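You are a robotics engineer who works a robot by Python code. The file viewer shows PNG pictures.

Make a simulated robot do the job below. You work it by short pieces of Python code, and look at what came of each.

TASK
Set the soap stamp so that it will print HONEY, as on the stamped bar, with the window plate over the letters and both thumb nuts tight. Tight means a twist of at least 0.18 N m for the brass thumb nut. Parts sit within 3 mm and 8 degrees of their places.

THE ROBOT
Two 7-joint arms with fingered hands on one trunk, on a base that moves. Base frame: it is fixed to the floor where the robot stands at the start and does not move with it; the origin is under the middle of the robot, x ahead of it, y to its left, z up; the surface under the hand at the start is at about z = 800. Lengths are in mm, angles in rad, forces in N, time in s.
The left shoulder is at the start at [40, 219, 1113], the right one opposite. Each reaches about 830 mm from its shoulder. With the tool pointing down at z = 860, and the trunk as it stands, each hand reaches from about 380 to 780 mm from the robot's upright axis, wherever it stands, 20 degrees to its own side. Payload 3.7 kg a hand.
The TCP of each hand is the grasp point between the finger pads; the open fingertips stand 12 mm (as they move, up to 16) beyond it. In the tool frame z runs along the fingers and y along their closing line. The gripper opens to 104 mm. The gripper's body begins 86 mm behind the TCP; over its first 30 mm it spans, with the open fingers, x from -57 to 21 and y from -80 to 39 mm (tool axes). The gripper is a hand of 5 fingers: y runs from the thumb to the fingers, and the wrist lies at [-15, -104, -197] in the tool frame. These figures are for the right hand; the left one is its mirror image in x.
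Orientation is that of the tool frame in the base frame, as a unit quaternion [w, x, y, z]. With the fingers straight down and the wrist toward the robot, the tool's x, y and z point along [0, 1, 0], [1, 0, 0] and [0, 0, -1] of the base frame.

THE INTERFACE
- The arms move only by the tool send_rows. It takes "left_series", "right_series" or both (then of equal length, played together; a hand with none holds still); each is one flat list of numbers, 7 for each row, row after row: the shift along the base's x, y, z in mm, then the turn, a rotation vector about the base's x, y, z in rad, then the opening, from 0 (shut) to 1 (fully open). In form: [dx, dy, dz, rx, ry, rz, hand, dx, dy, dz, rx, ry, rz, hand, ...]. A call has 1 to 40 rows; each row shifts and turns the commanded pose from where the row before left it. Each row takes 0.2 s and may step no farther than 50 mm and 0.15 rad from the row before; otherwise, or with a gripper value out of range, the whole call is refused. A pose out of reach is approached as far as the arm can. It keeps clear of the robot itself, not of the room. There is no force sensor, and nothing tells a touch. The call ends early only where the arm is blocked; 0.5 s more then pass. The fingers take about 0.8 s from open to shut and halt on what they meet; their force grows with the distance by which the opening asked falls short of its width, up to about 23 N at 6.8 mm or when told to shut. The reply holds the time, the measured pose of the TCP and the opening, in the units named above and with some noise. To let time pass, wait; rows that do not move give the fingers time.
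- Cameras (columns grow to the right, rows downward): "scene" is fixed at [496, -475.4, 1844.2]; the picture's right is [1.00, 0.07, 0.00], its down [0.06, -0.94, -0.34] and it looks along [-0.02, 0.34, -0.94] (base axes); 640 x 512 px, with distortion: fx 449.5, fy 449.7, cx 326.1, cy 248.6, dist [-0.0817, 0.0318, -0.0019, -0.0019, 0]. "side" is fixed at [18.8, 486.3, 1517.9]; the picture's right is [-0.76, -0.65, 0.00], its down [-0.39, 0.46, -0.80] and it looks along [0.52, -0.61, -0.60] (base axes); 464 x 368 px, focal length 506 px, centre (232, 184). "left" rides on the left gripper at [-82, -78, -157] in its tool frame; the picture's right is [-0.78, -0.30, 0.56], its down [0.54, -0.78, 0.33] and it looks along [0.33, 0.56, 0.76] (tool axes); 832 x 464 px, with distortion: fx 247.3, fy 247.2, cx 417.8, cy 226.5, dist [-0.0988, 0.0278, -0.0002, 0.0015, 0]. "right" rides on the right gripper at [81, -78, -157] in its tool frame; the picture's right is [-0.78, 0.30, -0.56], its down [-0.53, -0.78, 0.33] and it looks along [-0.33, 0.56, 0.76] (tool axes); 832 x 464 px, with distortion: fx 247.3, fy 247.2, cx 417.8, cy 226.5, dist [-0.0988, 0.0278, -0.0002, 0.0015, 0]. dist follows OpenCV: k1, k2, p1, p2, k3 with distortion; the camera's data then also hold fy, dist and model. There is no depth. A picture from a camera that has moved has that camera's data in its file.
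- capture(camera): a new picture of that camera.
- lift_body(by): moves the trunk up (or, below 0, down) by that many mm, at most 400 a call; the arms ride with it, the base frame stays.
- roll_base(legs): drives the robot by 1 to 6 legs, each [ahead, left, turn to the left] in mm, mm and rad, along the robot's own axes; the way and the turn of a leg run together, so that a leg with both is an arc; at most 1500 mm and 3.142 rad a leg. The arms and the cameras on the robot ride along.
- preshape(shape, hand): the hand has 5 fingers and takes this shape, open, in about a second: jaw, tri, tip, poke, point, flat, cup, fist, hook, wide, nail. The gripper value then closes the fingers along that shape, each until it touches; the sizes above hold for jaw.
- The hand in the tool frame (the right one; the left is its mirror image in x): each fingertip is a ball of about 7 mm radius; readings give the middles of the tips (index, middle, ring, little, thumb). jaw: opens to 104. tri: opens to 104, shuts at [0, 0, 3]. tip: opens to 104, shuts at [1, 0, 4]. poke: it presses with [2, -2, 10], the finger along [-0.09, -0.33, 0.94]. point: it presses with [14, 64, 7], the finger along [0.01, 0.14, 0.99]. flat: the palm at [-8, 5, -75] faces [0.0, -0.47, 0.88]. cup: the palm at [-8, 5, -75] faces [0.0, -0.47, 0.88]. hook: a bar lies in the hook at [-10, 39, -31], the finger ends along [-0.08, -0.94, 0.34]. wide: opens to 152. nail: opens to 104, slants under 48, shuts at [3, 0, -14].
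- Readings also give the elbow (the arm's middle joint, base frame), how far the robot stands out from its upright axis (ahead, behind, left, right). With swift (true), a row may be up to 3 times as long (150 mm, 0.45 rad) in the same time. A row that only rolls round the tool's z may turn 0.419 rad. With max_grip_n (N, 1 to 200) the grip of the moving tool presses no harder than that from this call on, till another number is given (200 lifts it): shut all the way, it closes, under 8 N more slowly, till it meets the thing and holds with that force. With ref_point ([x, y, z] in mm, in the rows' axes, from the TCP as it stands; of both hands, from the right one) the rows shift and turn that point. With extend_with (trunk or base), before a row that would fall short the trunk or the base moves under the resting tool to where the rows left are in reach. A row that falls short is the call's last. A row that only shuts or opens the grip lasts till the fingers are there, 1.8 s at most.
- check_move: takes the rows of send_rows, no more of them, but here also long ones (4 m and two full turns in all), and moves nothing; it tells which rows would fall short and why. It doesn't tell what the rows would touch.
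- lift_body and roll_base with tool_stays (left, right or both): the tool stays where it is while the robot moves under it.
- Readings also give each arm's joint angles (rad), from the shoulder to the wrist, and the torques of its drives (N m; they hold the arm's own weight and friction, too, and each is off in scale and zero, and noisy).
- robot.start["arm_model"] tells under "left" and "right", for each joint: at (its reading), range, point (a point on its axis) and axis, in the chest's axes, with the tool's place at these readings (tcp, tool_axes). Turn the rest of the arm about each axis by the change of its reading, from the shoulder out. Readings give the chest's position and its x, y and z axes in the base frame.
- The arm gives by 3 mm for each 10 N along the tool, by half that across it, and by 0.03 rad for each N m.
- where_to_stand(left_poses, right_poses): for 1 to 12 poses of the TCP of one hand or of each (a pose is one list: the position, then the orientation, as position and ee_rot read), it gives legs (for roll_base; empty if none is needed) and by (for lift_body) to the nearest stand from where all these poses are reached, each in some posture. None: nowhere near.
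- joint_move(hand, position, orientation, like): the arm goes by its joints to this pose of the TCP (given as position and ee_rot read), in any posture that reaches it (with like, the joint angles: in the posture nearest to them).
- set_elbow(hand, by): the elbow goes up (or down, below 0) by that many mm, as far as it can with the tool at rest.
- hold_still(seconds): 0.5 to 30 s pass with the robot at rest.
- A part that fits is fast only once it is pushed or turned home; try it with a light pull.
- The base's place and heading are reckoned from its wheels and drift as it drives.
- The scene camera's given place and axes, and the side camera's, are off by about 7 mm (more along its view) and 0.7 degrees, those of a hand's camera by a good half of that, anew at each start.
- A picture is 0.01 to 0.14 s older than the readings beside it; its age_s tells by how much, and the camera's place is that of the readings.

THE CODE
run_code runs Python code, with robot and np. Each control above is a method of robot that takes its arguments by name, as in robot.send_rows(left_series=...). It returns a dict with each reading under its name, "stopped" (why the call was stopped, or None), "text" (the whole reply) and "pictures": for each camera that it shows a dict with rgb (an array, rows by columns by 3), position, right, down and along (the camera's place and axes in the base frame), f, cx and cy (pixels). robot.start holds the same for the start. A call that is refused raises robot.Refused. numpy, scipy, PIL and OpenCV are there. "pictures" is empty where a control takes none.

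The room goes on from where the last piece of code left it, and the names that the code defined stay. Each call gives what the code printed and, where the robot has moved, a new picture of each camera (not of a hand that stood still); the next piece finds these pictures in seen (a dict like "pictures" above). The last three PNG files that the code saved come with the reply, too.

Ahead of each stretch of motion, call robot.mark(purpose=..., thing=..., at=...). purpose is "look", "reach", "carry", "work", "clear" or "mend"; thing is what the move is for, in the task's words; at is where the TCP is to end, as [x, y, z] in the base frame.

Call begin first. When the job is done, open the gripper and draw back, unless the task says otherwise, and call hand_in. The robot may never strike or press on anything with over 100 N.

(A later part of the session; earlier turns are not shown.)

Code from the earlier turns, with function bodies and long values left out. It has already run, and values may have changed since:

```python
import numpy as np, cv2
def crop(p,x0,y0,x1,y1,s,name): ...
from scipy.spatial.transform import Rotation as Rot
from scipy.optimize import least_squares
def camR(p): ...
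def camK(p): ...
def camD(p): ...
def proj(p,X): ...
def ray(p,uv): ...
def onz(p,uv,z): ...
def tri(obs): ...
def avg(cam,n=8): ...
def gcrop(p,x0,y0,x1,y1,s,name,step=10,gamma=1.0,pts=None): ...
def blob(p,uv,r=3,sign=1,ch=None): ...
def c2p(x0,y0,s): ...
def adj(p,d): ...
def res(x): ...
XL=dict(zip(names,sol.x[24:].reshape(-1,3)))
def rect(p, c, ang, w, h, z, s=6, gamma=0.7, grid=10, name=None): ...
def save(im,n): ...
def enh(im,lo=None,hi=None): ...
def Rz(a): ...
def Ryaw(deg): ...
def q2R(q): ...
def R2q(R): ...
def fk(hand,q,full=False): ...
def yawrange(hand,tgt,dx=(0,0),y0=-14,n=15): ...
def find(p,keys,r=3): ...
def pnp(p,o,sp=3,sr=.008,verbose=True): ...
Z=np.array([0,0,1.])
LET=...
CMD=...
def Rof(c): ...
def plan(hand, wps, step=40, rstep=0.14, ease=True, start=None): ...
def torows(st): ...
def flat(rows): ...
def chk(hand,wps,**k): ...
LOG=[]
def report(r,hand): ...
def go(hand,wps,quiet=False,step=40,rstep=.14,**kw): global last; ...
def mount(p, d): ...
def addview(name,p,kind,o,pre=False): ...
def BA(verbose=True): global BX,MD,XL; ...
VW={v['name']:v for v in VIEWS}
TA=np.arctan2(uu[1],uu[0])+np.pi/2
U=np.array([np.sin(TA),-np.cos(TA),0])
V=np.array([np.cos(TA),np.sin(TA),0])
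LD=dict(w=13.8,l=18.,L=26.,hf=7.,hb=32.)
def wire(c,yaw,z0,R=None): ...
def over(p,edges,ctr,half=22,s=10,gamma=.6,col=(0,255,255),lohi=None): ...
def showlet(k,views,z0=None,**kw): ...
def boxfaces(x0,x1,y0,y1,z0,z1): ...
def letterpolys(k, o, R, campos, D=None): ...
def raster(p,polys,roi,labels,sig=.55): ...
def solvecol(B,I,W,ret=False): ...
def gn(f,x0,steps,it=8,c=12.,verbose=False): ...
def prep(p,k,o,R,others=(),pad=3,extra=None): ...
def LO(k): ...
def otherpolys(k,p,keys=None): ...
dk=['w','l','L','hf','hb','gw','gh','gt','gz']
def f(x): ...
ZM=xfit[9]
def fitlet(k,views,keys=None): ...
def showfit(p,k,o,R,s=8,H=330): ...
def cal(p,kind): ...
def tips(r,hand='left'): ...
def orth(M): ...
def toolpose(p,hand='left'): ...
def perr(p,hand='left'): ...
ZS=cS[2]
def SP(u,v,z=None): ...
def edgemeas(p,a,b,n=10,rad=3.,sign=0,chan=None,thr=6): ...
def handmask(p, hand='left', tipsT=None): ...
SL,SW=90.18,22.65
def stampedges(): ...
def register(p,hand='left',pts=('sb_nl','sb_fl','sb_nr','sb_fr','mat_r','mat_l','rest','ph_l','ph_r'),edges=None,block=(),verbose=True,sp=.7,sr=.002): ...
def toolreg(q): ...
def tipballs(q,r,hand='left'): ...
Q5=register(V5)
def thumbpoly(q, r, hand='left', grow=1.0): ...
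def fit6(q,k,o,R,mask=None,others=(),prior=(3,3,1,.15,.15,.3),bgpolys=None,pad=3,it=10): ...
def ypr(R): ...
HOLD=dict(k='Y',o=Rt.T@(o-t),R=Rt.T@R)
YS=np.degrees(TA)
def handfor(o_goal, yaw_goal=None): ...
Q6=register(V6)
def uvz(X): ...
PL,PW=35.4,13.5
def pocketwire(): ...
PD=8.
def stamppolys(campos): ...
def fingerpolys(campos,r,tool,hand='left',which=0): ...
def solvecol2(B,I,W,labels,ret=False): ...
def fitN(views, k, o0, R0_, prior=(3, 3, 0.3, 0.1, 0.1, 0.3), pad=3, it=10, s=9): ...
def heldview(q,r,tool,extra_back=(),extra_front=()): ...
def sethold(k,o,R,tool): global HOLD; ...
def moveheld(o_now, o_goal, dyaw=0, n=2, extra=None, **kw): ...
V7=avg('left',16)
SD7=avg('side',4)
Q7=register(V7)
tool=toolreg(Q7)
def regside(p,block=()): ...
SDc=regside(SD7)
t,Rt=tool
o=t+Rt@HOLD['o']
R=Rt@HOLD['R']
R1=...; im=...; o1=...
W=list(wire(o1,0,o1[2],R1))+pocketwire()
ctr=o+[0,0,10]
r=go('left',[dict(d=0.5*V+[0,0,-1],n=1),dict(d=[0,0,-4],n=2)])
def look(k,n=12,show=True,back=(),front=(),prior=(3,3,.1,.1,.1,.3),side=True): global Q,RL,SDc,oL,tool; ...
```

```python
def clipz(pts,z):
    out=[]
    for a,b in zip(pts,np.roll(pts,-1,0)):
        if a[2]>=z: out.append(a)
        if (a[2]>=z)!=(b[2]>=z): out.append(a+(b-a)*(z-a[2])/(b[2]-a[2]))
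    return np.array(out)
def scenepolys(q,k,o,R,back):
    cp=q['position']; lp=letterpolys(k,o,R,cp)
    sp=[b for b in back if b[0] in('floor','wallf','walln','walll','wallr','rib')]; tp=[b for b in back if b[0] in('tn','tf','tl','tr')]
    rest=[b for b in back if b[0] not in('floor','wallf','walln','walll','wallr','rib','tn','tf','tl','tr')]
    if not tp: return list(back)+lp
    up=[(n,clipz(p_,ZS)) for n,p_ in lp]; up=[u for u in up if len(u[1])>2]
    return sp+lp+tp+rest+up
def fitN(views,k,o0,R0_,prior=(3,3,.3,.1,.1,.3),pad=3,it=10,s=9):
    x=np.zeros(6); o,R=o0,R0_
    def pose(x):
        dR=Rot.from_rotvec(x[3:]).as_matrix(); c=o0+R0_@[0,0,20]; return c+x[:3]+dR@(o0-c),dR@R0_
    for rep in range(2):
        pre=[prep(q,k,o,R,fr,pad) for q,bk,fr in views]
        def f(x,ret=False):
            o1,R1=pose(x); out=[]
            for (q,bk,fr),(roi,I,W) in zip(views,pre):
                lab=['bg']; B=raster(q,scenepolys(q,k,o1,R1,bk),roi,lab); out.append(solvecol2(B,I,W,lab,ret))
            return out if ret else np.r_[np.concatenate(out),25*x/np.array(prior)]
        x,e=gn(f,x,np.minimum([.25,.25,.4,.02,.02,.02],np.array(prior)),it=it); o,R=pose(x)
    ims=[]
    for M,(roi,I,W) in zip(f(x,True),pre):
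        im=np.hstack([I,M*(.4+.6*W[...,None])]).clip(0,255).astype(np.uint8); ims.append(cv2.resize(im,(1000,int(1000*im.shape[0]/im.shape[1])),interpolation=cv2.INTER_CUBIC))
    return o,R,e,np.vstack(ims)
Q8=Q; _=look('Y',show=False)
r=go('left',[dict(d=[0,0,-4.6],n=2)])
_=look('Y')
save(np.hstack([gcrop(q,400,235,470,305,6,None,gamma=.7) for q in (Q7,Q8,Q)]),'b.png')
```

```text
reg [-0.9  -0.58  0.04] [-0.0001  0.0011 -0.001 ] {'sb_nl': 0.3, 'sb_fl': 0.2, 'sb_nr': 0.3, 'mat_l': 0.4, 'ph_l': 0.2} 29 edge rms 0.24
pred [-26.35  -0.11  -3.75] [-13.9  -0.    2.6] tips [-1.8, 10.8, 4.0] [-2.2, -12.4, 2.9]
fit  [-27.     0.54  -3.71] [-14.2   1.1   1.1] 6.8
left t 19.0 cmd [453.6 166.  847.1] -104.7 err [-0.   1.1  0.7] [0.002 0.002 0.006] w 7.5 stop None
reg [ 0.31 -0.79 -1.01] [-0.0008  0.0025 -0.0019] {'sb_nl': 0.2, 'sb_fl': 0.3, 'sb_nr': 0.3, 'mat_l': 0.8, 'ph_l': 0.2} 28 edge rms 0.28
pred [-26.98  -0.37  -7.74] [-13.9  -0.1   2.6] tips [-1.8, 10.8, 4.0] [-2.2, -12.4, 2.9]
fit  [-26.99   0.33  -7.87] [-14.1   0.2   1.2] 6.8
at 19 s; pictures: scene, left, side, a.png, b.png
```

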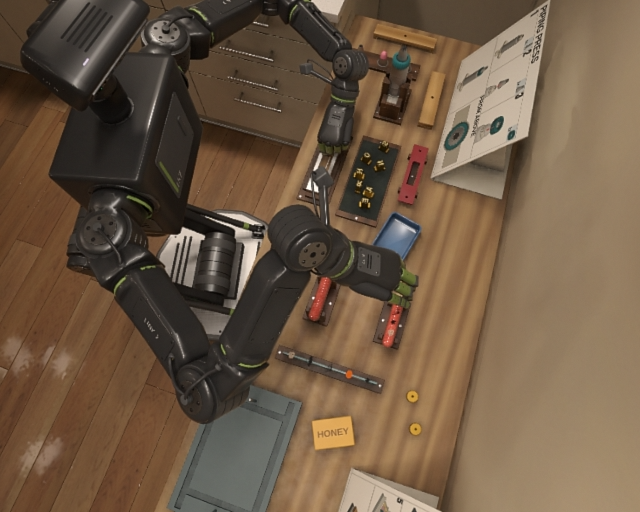

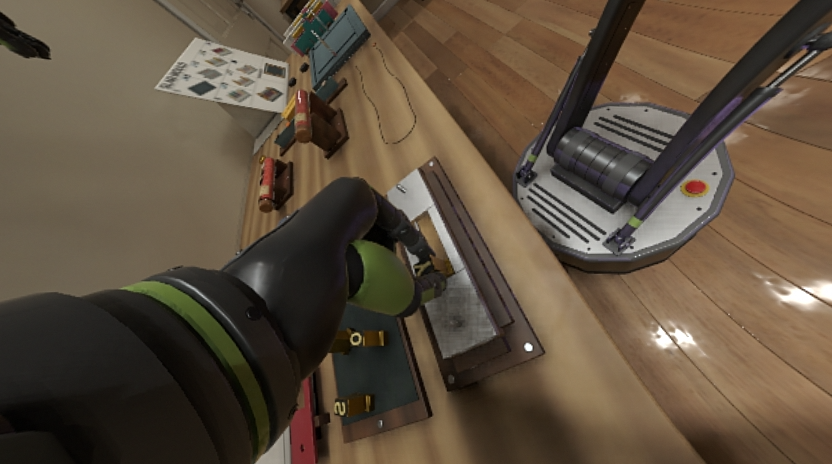

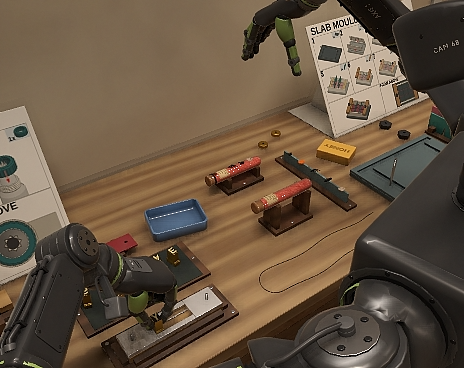

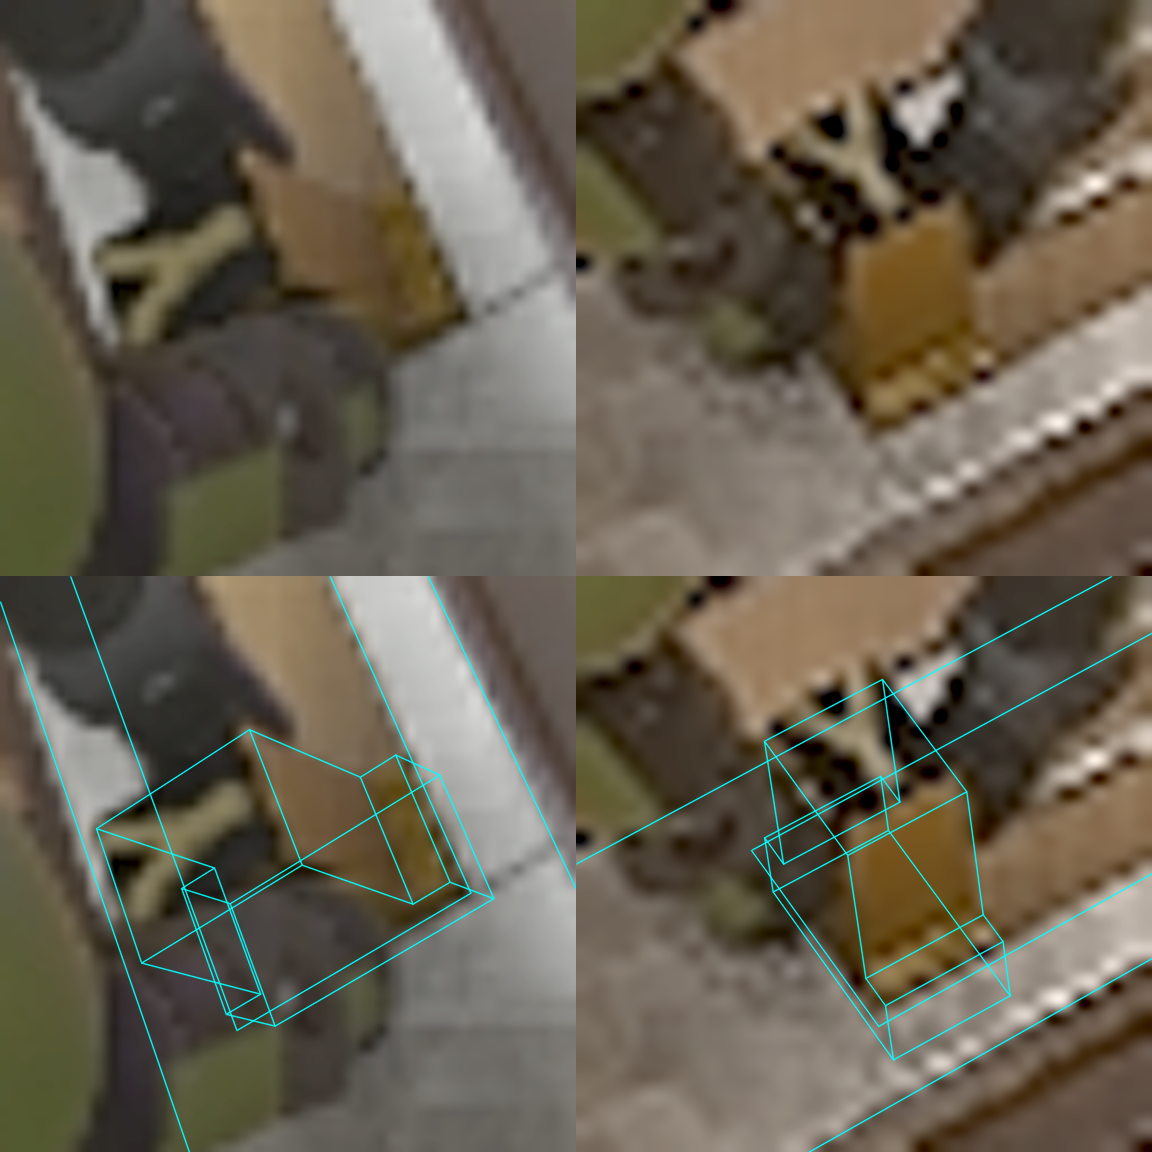

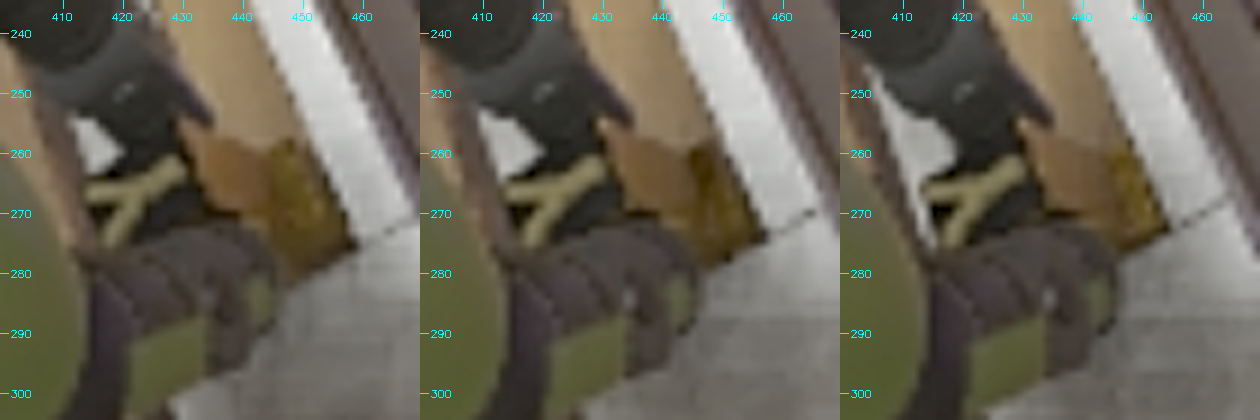

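```python
r=go('left',[dict(d=-1.8*U+[0,0,-.6],n=2)])
robot.mark(purpose='clear',thing='letter Y',at=[float(x) for x in CMD['left']['p']+[0,0,40]])
r=go('left',[dict(g=.24,n=1)])
r=go('left',[dict(d=[0,0,12],n=1),dict(d=[4,-2,26],n=1,yaw=CMD['left']['yaw']-3)])
V9=avg('left',8); Q9=register(V9); SD9=cal(avg('side',3),'side')
pE,yE=LET['E']
tE=pE+[0,0,832]-Ryaw(yE)@np.array([0,-.3,0])
chk('left',[dict(p=tE+[-6,6,48],yaw=yE+6,g=.27),dict(p=tE+[0,0,20],yaw=yE,n=2),dict(p=tE,n=2)])
o=SP(-28.5,0,ZS-8); R=Rz(np.radians(YS))
o1,R1,e,im=fitN([(Q9,stamppolys(Q9['position']),[]),],'Y',o,R,prior=(3,3,3,.01,.01,.3)); print(uvz(o1),ypr(R1),e)
W=list(wire(o1,0,o1[2],R1))+pocketwire(); ctr=o+[0,0,12]
save(np.vstack([np.hstack([over(Q9,e,ctr,half=32,s=9,gamma=.7),over(SD9,e,ctr,half=18,s=16,gamma=.7)]) for e in ([],W)]),'a.png')
```

```text
left t 19.6 cmd [454.  167.8 846.5] -104.7 err [-1.  -0.9  0.6] [0.001 0.004 0.006] w 7.5 stop None
left t 20.9 cmd [454.  167.8 846.5] -104.7 err [-0.7 -0.7  0.2] [0.002 0.004 0.006] w 24.4 stop None
left t 21.9 cmd [458.  165.8 884.5] -107.7 err [-0.8  0.2  0.6] [ 0.     0.002 -0.   ] w 24.4 stop None
reg [-0.14  0.23 -0.11] [-0.0031  0.0011 -0.0004] {'sb_nl': 0.3, 'sb_fl': 0.6, 'sb_nr': 0.4, 'mat_l': 0.8, 'rest': 2.4, 'ph_l': 0.4} 31 edge rms 0.22
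13 every row is in reach
[-28.59  -0.42  -6.44] [-14.2  -0.1   1.6] 12.570280316098549
at 22 s; pictures: scene, left, side, a.png
```

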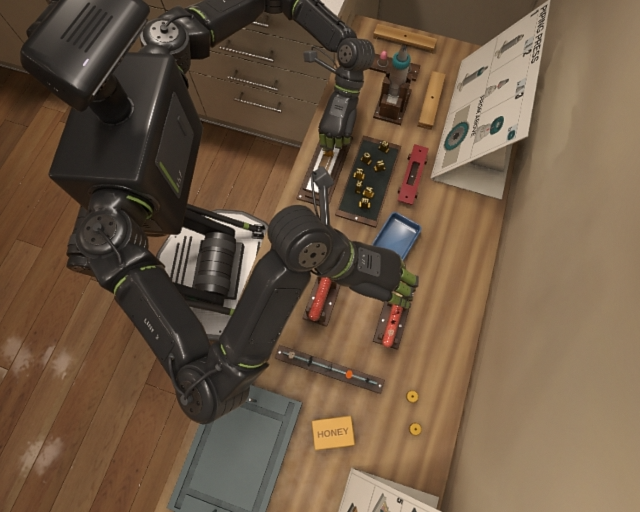

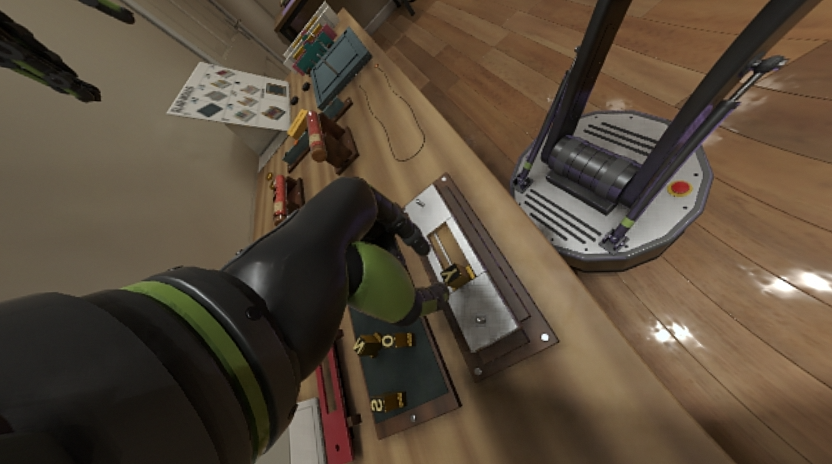

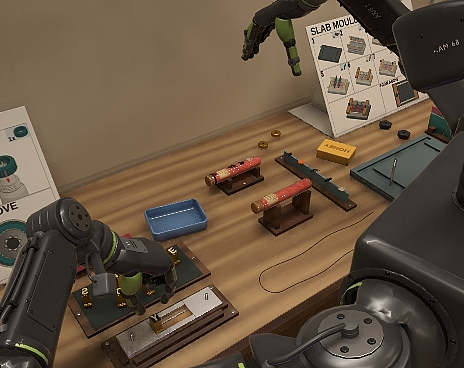

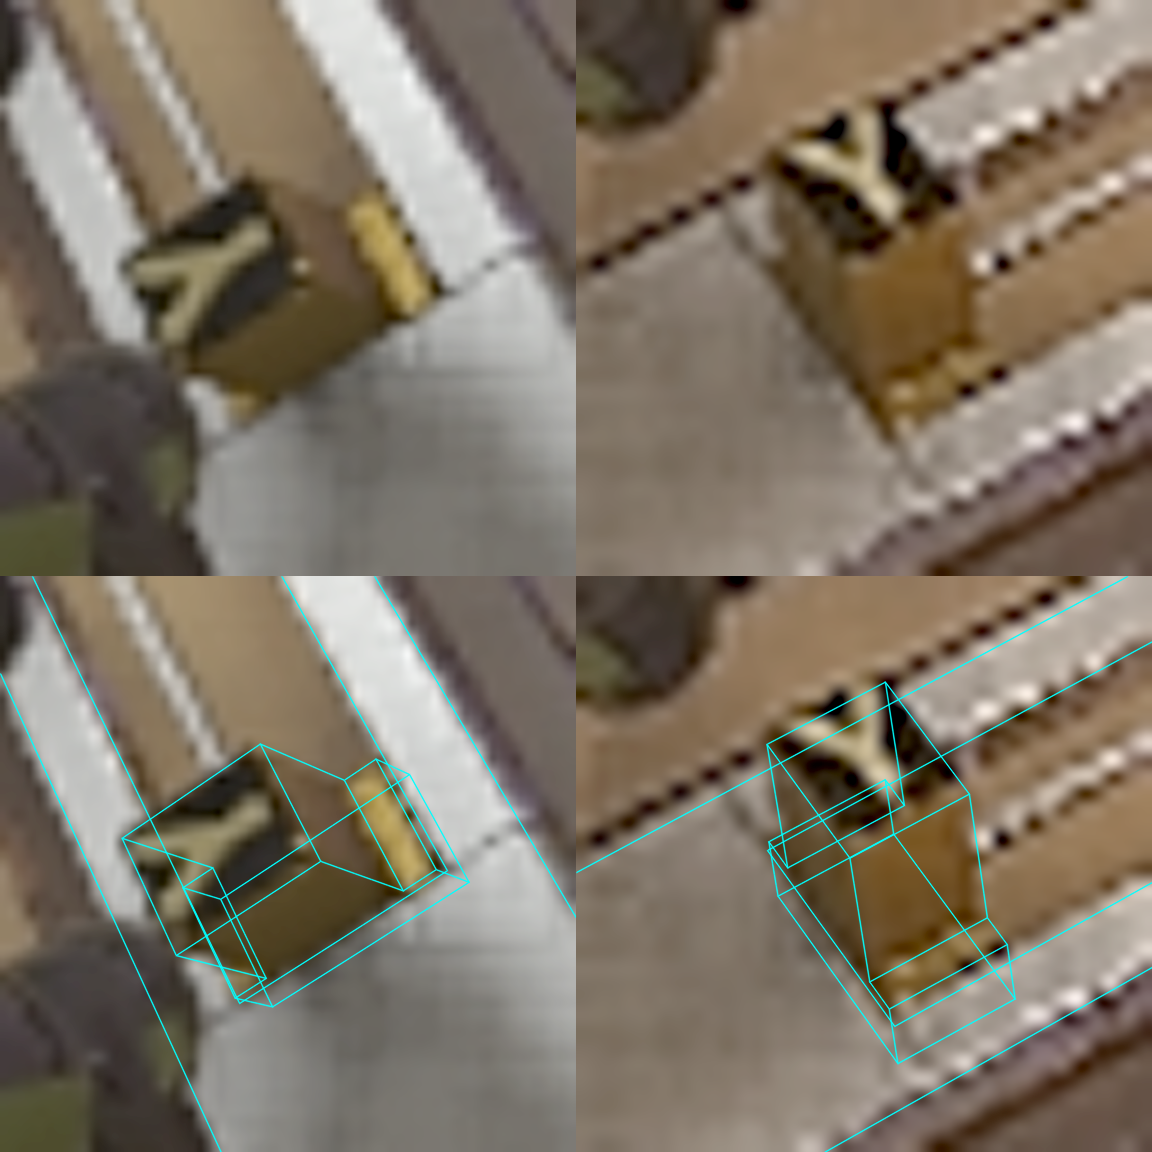

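```python
robot.mark(purpose='reach',thing='letter E',at=[float(x) for x in tE])
r=go('left',[dict(p=tE+[-6,6,48],yaw=yE+6,g=.28),dict(p=tE+[0,0,18],yaw=yE,n=2)])
print(r['left_joint angles'],r['left_fingertips'])
V10=avg('left',8); Q10=register(V10)
def tipsrel(q,k):
    t,Rt=toolreg(q); T=np.array(last['left_fingertips'])[[0,4]]@Rt.T+t
    print('tips rel. to',k,((T-LET[k][0])@Rz(np.radians(LET[k][1]))).round(2).tolist())
tipsrel(Q10,'E')
o=SP(-28.5,0,ZS-8); R=Rz(np.radians(YS))
o1,R1,e,im=fitN([(q,stamppolys(q['position']),[]) for q in (Q9,Q10)],'Y',o,R,prior=(3,3,3,.1,.1,.3)); print(uvz(o1),ypr(R1),e)
save(im,'a.png')
save(over(Q10,wire(*LET['E'],ZM),np.r_[pE[:2],826],half=36,s=9,gamma=.6),'b.png')
```

```text
left t 25.1 cmd [554.2  31.3 850. ] -183.3 err [-0.6  0.2  0.8] [-0.001 -0.001  0.002] w 25.2 stop None
[1.452, -0.068, -1.566, 0.597, 1.883, -1.997, -2.459] [[0.5, 21.3, 4.1], [8.3, -3.6, -47.2], [25.2, -7.0, -55.4], [36.3, -8.8, -61.8], [-0.4, -22.2, 3.1]]
reg [0.07 0.11 0.27] [0.0014 0.0008 0.0012] {'sb_fl': 0.5, 'sb_fr': 0.4, 'rest': 0.5, 'ph_r': 0.9} 39 edge rms 0.26
tips rel. to E [[21.83, 1.15, 845.79], [-21.67, 0.15, 846.91]]
[-28.46  -0.67  -7.1 ] [-14.7   0.1   3.1] 10.956783927110646
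at 25 s; pictures: scene, left, side, a.png, b.png
```

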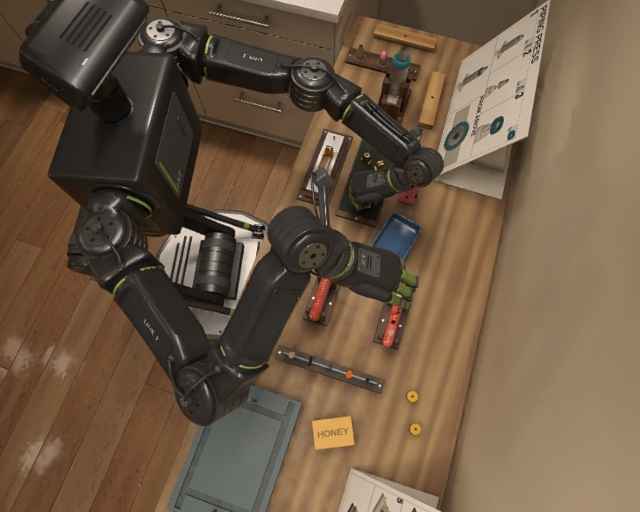

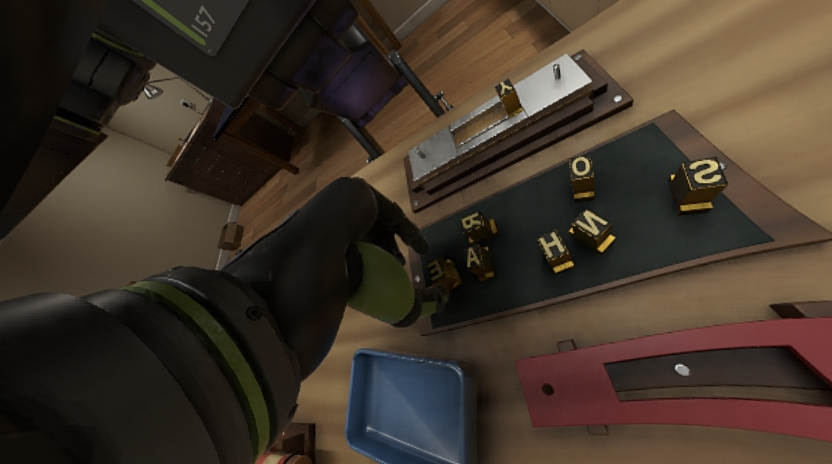

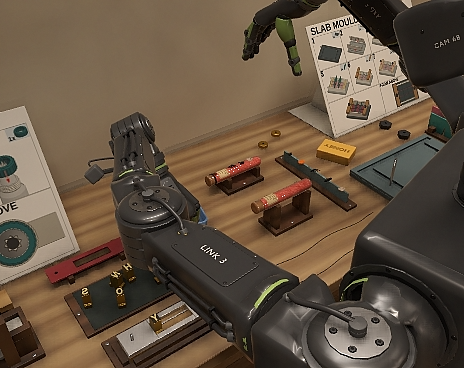

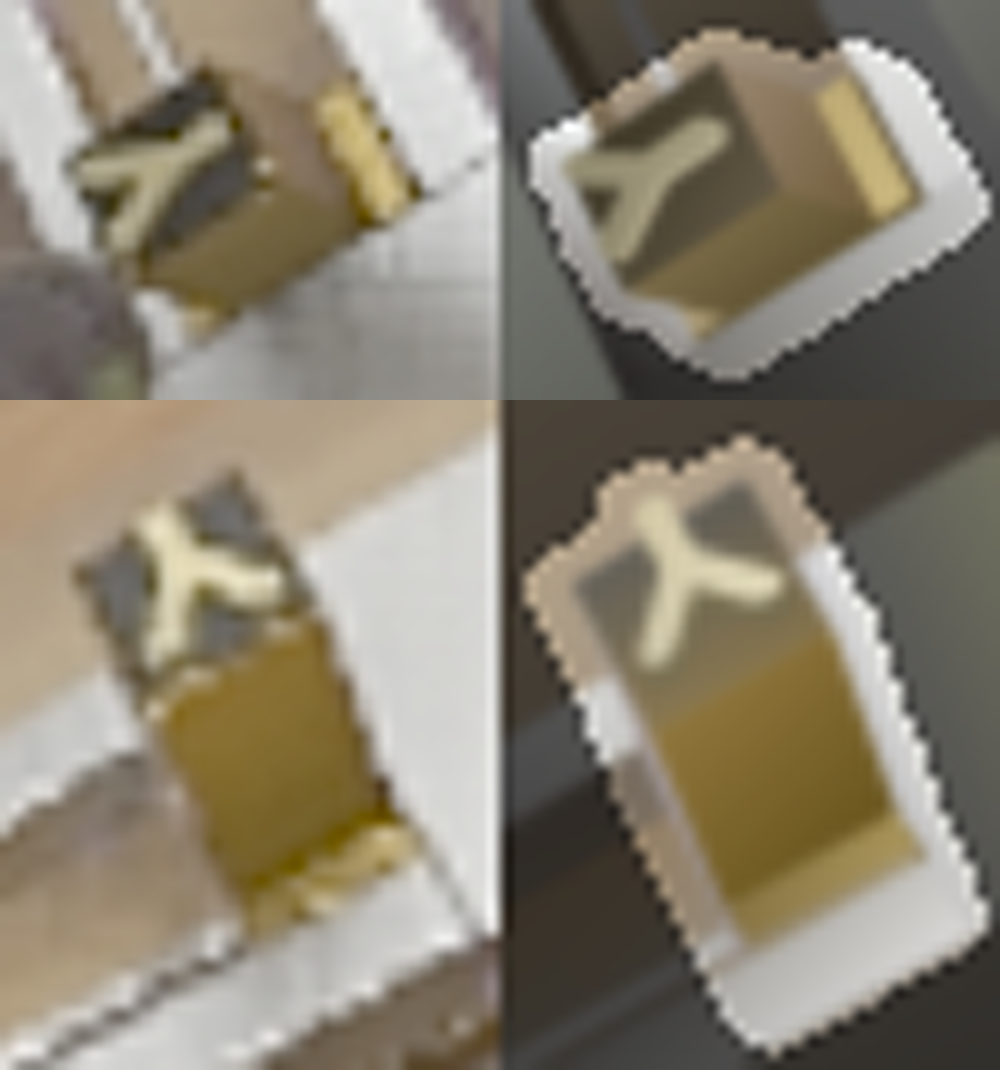

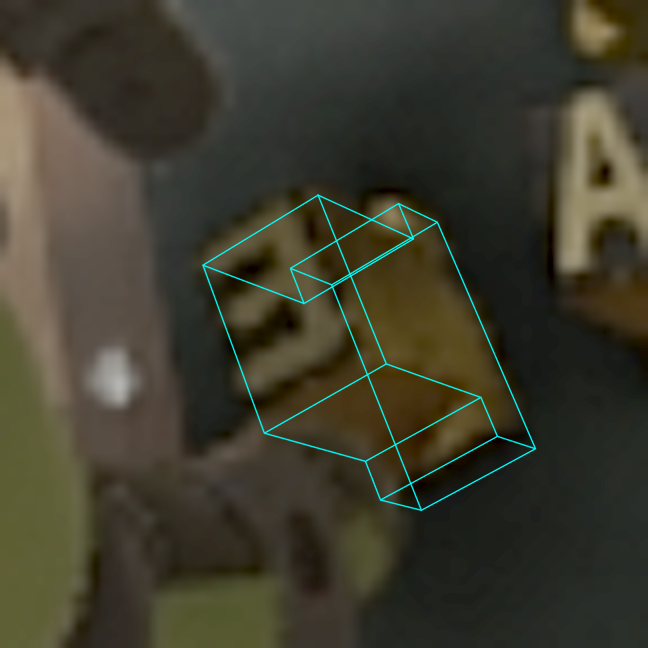

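```python
SD10=cal(avg('side',4),'side'); SC10=cal(avg('scene',4),'scene'); RV10=cal(avg('right',6),'right')
cMat=(XL['mat_l']+XL['mat_r'])/2
im=rect(Q10,cMat,TA,250,100,838.4,4.5,gamma=.7); im9=rect(Q9,cMat,TA,250,100,838.4,4.5,gamma=.7); im0=rect(VW['V1']['c'],cMat,TA,250,100,838.4,4.5,gamma=.7)
save(np.vstack([im0,im9,im]),'a.png')
_=gcrop(SD10,60,235,200,345,7,'b.png',gamma=.6)
save(enh(gcrop(RV10,0,110,200,250,6,None),0,130),'c.png')
for h,c,r in LOG[-3:]: print(r['t'],r['left_joint angles'],r['left_elbow'],r['chest position'])
print(last['text'])
```

```text
20.9 [1.265, 0.981, -1.393, 1.845, 1.95, -1.201, -1.086] [284.2, 473.2, 1055.2] [62.6, 1.2, 1110.7]
21.9 [1.328, 0.958, -1.346, 1.827, 2.007, -1.306, -1.087] [293.0, 465.8, 1069.2] [62.8, 1.1, 1110.6]
25.1 [1.452, -0.068, -1.566, 0.597, 1.883, -1.997, -2.459] [412.6, 180.4, 1076.1] [62.2, -2.4, 1114.9]
t: 25.1
left_position: [553.6, 31.5, 850.8]
left_ee_rot: [0.0, -0.687, 0.726, -0.001]
left_gripper_width: 25.2
left_shape: tip
left_fingertips: [[0.5, 21.3, 4.1], [8.3, -3.6, -47.2], [25.2, -7.0, -55.4], [36.3, -8.8, -61.8], [-0.4, -22.2, 3.1]]
left_joint angles: [1.452, -0.068, -1.566, 0.597, 1.883, -1.997, -2.459]
left_joint torques: [15.91, 0.05, 3.82, 0.02, 0.39, -0.49, 0.06]
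left_elbow: [412.6, 180.4, 1076.1]
right_position: [553.2, -257.4, 1125.7]
right_ee_rot: [-0.001, 0.707, 0.707, 0.0]
right_gripper_width: 103.6
right_shape: jaw
right_fingertips: [[5.8, 57.9, 3.3], [-10.5, 59.0, 4.2], [-28.4, 59.2, 0.0], [-42.8, 57.4, -18.7], [0.6, -58.3, 1.7]]
right_joint angles: [1.573, 0.855, -0.827, 1.812, -1.927, 1.871, -2.395]
right_joint torques: [12.02, 0.55, 5.71, -0.34, -0.66, -0.72, 0.03]
right_elbow: [318.2, -449.0, 1126.9]
left joints allow a turn about the tool's z of: [0.524, -5.236]
trunk travel left (down, up): [-350.0, 121.0]
robot x, y, heading: [59.7, 5.0, -0.001]
stands out: [660.0, 372.0, 275.0, 530.0]
chest position: [62.2, -2.4, 1114.9]
chest axes: [[1.0, -0.0008, -0.0026], [0.0008, 1.0, 0.0016], [0.0026, -0.0016, 1.0]]
at 25 s; pictures: a.png, b.png, c.png
```

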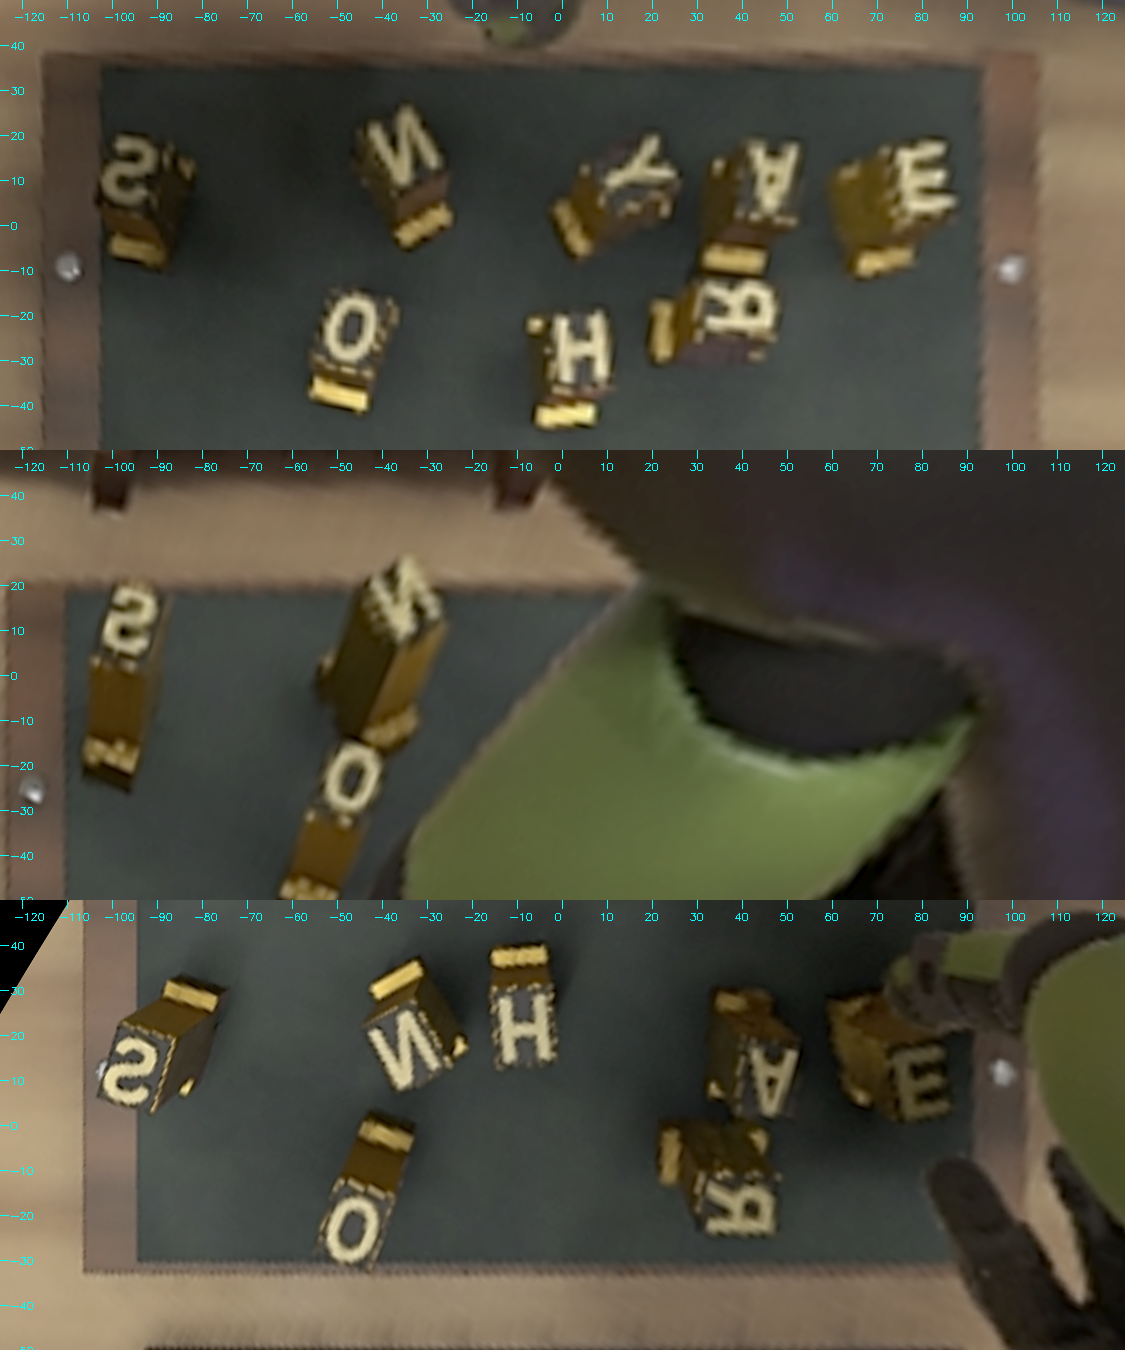

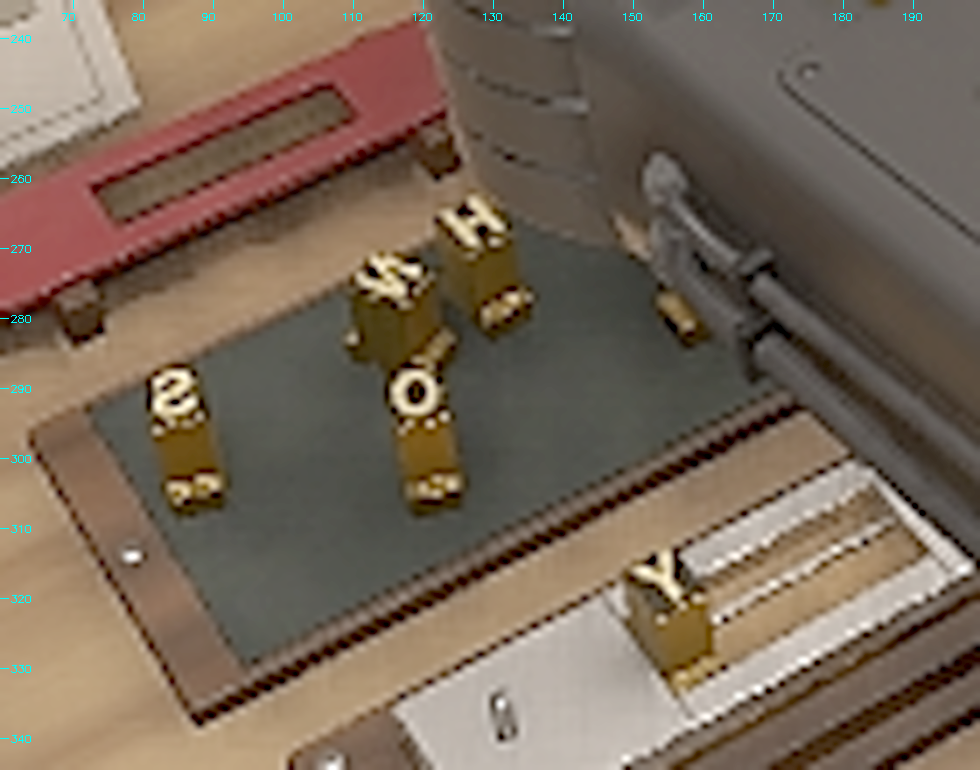

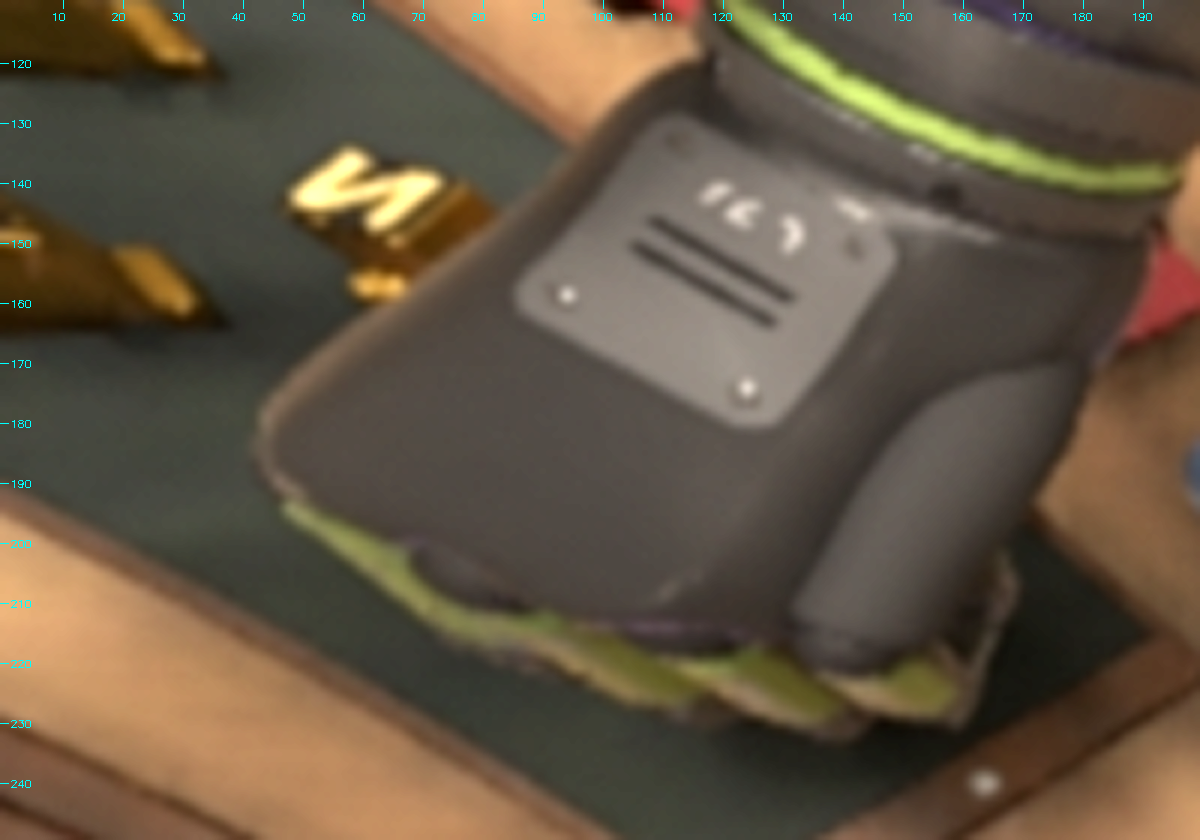

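```python
LET['H']=(np.r_[(cMat-8*U+21*V)[:2],0],-189.); LETY=LET.pop('Y')
LET['H']=fitlet('H',[Q10]); 
for k in 'NORA': fitlet(k,[Q10])
jobs=[('O',VW['V1']['c']),('O',VW['V2']['c']),('O',Q10),('O',Q5),('N',VW['V1']['c']),('N',VW['V2']['c']),('N',Q10),('N',Q5),('N',Q9),('H',Q10)]
PRE=[prep(q,k,*LO(k),otherpolys(k,q,'ON' if q is not Q10 else 'ONH')) for k,q in jobs]
oY=SP(-28.5,0,ZS-7.3); RY=Rz(np.radians(YS)); PY=[prep(q,'Y',oY,RY) for q in (Q9,Q10)]
def f(x):
    global LD
    LD=dict(zip(dk,x[:9])); r=[]
    for (k,q),(roi,I,W) in zip(jobs,PRE):
        i=10+3*'ONH'.index(k); lab=['bg']
        B=raster(q,letterpolys(k,np.r_[x[i:i+2],x[9]],Rz(np.radians(x[i+2])),q['position']),roi,lab); r.append(solvecol2(B,I,W,lab))
    for q,(roi,I,W) in zip((Q9,Q10),PY):
        lab=['bg']; B=raster(q,scenepolys(q,'Y',SP(x[19],x[20],ZS+x[21]),Rz(np.radians(x[22])),stamppolys(q['position'])),roi,lab); r.append(solvecol2(B,I,W,lab))
    return np.concatenate(r)
x0=[13.7,17.9,26.1,8.,30.,4.03,6.28,2.6,2.,806.4]+[v for k in 'ONH' for v in (*LET[k][0][:2],LET[k][1])]+[-28.5,0,-7,YS]
x,e=gn(f,x0,[.3,.3,.3,.6,.6,.2,.2,.2,.5,.6]+[.2,.2,1]*3+[.2,.2,.4,1],it=10); f(x); print(e,dict(zip(dk,x[:9].round(2).tolist())),x[9:].round(2)); xfit2=x
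```

```text
H [ 586.45  114.76 -188.6 ] 12.1
N [588.34 141.72  16.28] 11.9
O [552.   162.45 -31.67] 13.4
R [ 536.36   77.72 -104.69] 10.6
A [ 562.14   64.17 -197.11] 10.8
9.882166359129357 {'w': 13.59, 'l': 17.83, 'L': 25.94, 'hf': 7.27, 'hb': 28.61, 'gw': 4.03, 'gh': 6.31, 'gt': 2.52, 'gz': 2.58} [ 807.35  552.25  162.45  -31.9   588.44  141.67   16.35  586.49  114.73 -188.54  -28.5     0.34   -6.67  -14.67]
at 25 s; pictures: none, as the robot has not moved
```

```python
ZM=xfit2[9]; PD=6.7
for i,k in enumerate('ONH'): LET[k]=(np.r_[xfit2[10+3*i:12+3*i],0],xfit2[12+3*i])
PLACED={'Y':(SP(-28.5,0.2,ZS-PD),Rz(np.radians(YS)))}
r=go('left',[dict(d=[0,0,-18],n=3)])
r=go('left',[dict(g=0,n=1)],max_grip_n=8); print(r['left_fingertips'])
def graspfit(k):
    global Q,tool
    Q=register(avg('left',16)); tool=toolreg(Q); cp=Q['position']
    o,R,e,im=fitN([(Q,fingerpolys(cp,last,tool),fingerpolys(cp,last,tool,which=4)+otherpolys(k,Q))],k,*LO(k),prior=(3,3,.1,.03,.03,.3))
    sethold(k,o,R,tool); print('moved',(o-LO(k)[0]).round(2),ypr(R),LET[k][1],round(e,1),'in tool',HOLD['o'].round(2))
    save(np.vstack([im,cv2.resize(np.hstack([over(Q,e_,o+[0,0,14],half=32,s=8,gamma=.55) for e_ in ([],wire(o,0,o[2],R))]),(1000,500))]),'a.png')
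graspfit('E')
```

```text
left t 26.2 cmd [554.2  31.3 832. ] -183.3 err [ 0.1 -0.4  0.3] [-0.003  0.     0.001] w 25.2 stop None
left t 27.5 cmd [554.2  31.3 832. ] -183.3 err [-0.  -0.5  0.1] [-0.003  0.     0.002] w 13.3 stop None
[[-1.3, 12.6, 4.1], [7.9, -3.5, -52.1], [26.0, -6.7, -59.3], [35.3, -8.3, -65.4], [-0.1, -14.7, 1.9]]
reg [-0.2   1.06  0.4 ] [ 0.0008  0.     -0.0002] {'sb_fl': 0.3, 'rest': 0.7, 'ph_r': 1.0} 38 edge rms 0.33
moved [-0.2  -0.12  0.03] [178.3   0.5  -1.8] -183.29087396938172 7.1 in tool [-0.94 -0.56 24.42]
at 27 s; pictures: scene, left, side, a.png
```

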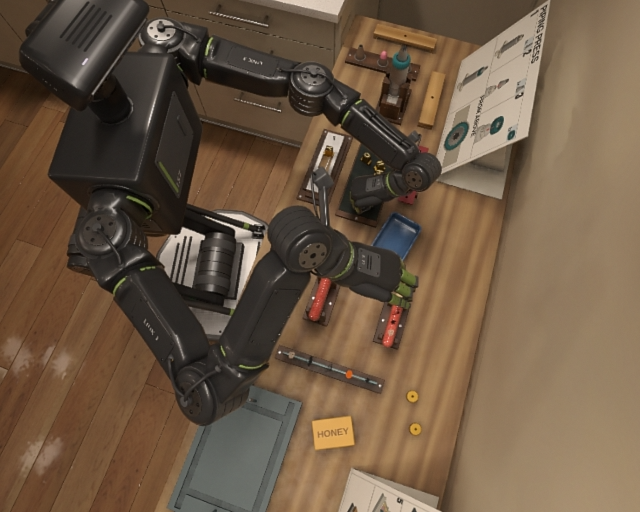

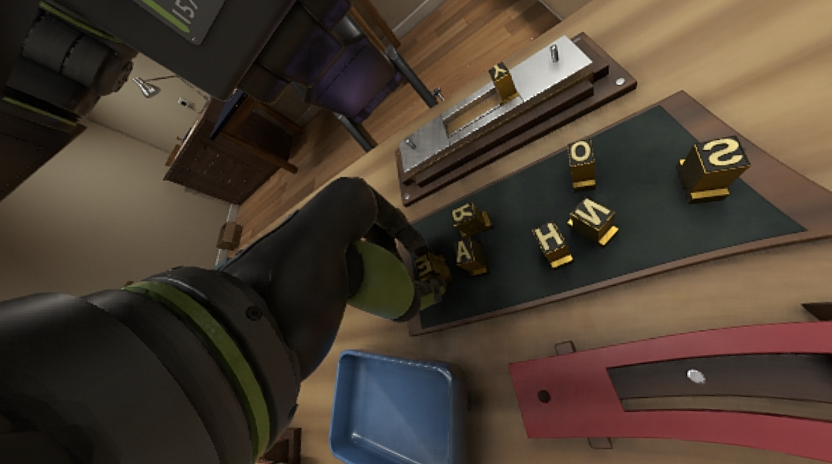

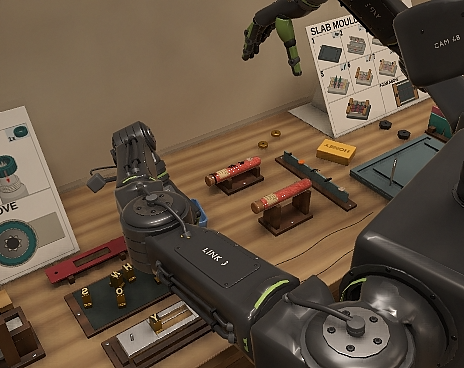

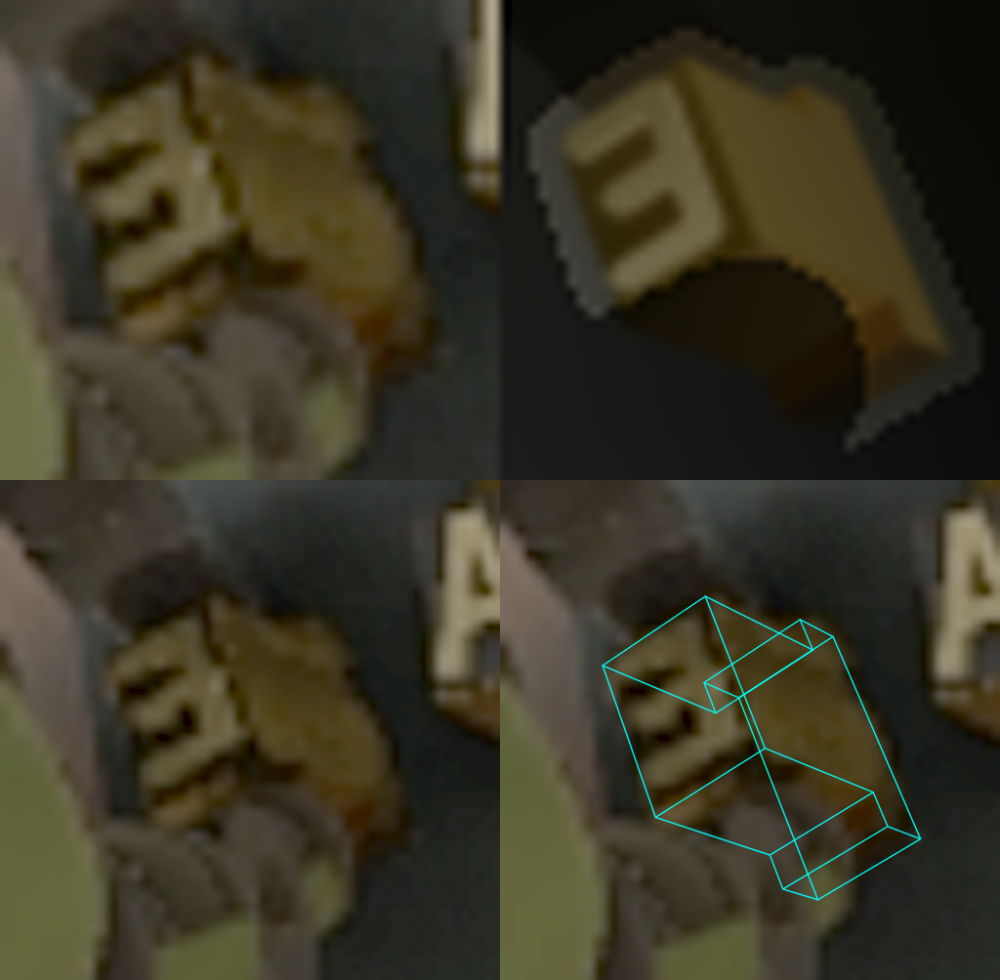

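```python
def carry(k,u,lift=50,zstop=3.0,yaw_add=0):
    c=CMD['left']; Rl=Rof(c)@HOLD['R']; yl=np.degrees(np.arctan2(Rl[1,0],Rl[0,0]))
    off=(yl-c['yaw']+180)%360-180          # letter yaw minus hand yaw
    yaw2=YS-off*.5+yaw_add
    goal=SP(u,0,ZS+zstop)-Ryaw(yaw2)@HOLD['o']; p0=c['p']; sg=np.sign(yaw2-c['yaw'])*min(1,abs(yaw2-c['yaw'])/20)
    robot.mark(purpose='carry',thing='letter '+k,at=[float(x) for x in goal-[0,0,zstop+PD]])
    d=goal-p0; d[2]=0; d/=np.linalg.norm(d); top=p0[2]+lift
    wps=[dict(d=[0,0,8],n=1),dict(d=[0,0,22],n=1),dict(d=3*d+[0,0,lift-30],yaw=c['yaw']+4*sg,n=1),
         dict(p=np.r_[goal[:2],top]-5*d+2*U,yaw=yaw2-3*sg),dict(p=np.r_[goal[:2],top-6]+1.5*U,yaw=yaw2,n=1),dict(p=goal+[0,0,6]+.5*U,n=2),dict(p=goal,n=1)]
    rows=torows(plan('left',wps)); t=robot.check_move(left_series=flat(rows))['text']
    assert 'every row' in t,t
    return go('left',wps)
def placedpolys(q): 
    out=[]
    for k,(o,R) in PLACED.items():
        up=[('p'+k+n,clipz(p_,ZS)) for n,p_ in letterpolys(k,o,R,q['position'])]; out+=[u for u in up if len(u[1])>2]
    return out
r=carry('E',-12.2)
im=look('E',back=placedpolys); save(im,'b.png')
```

```text
left t 34.2 cmd [450.4 152.3 854.5] -14.3 err [0.9 0.1 1.3] [ 0.005  0.004 -0.002] w 12.3 stop None
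reg [-0.11 -0.5  -0.07] [-0.0001  0.0005 -0.0002] {'sb_nl': 0.6, 'sb_nr': 1.1, 'sb_fr': 0.8, 'mat_r': 0.3, 'ph_r': 0.1} 25 edge rms 0.33
pred [-11.28  -0.7    3.41] [-12.9  -0.1   1.9] tips [-1.3, 12.6, 4.1] [-0.1, -14.7, 1.9]
fit  [-10.82  -0.97   3.46] [-13.2   0.2   1.5] 6.2
at 34 s; pictures: scene, left, side, a.png, b.png
```

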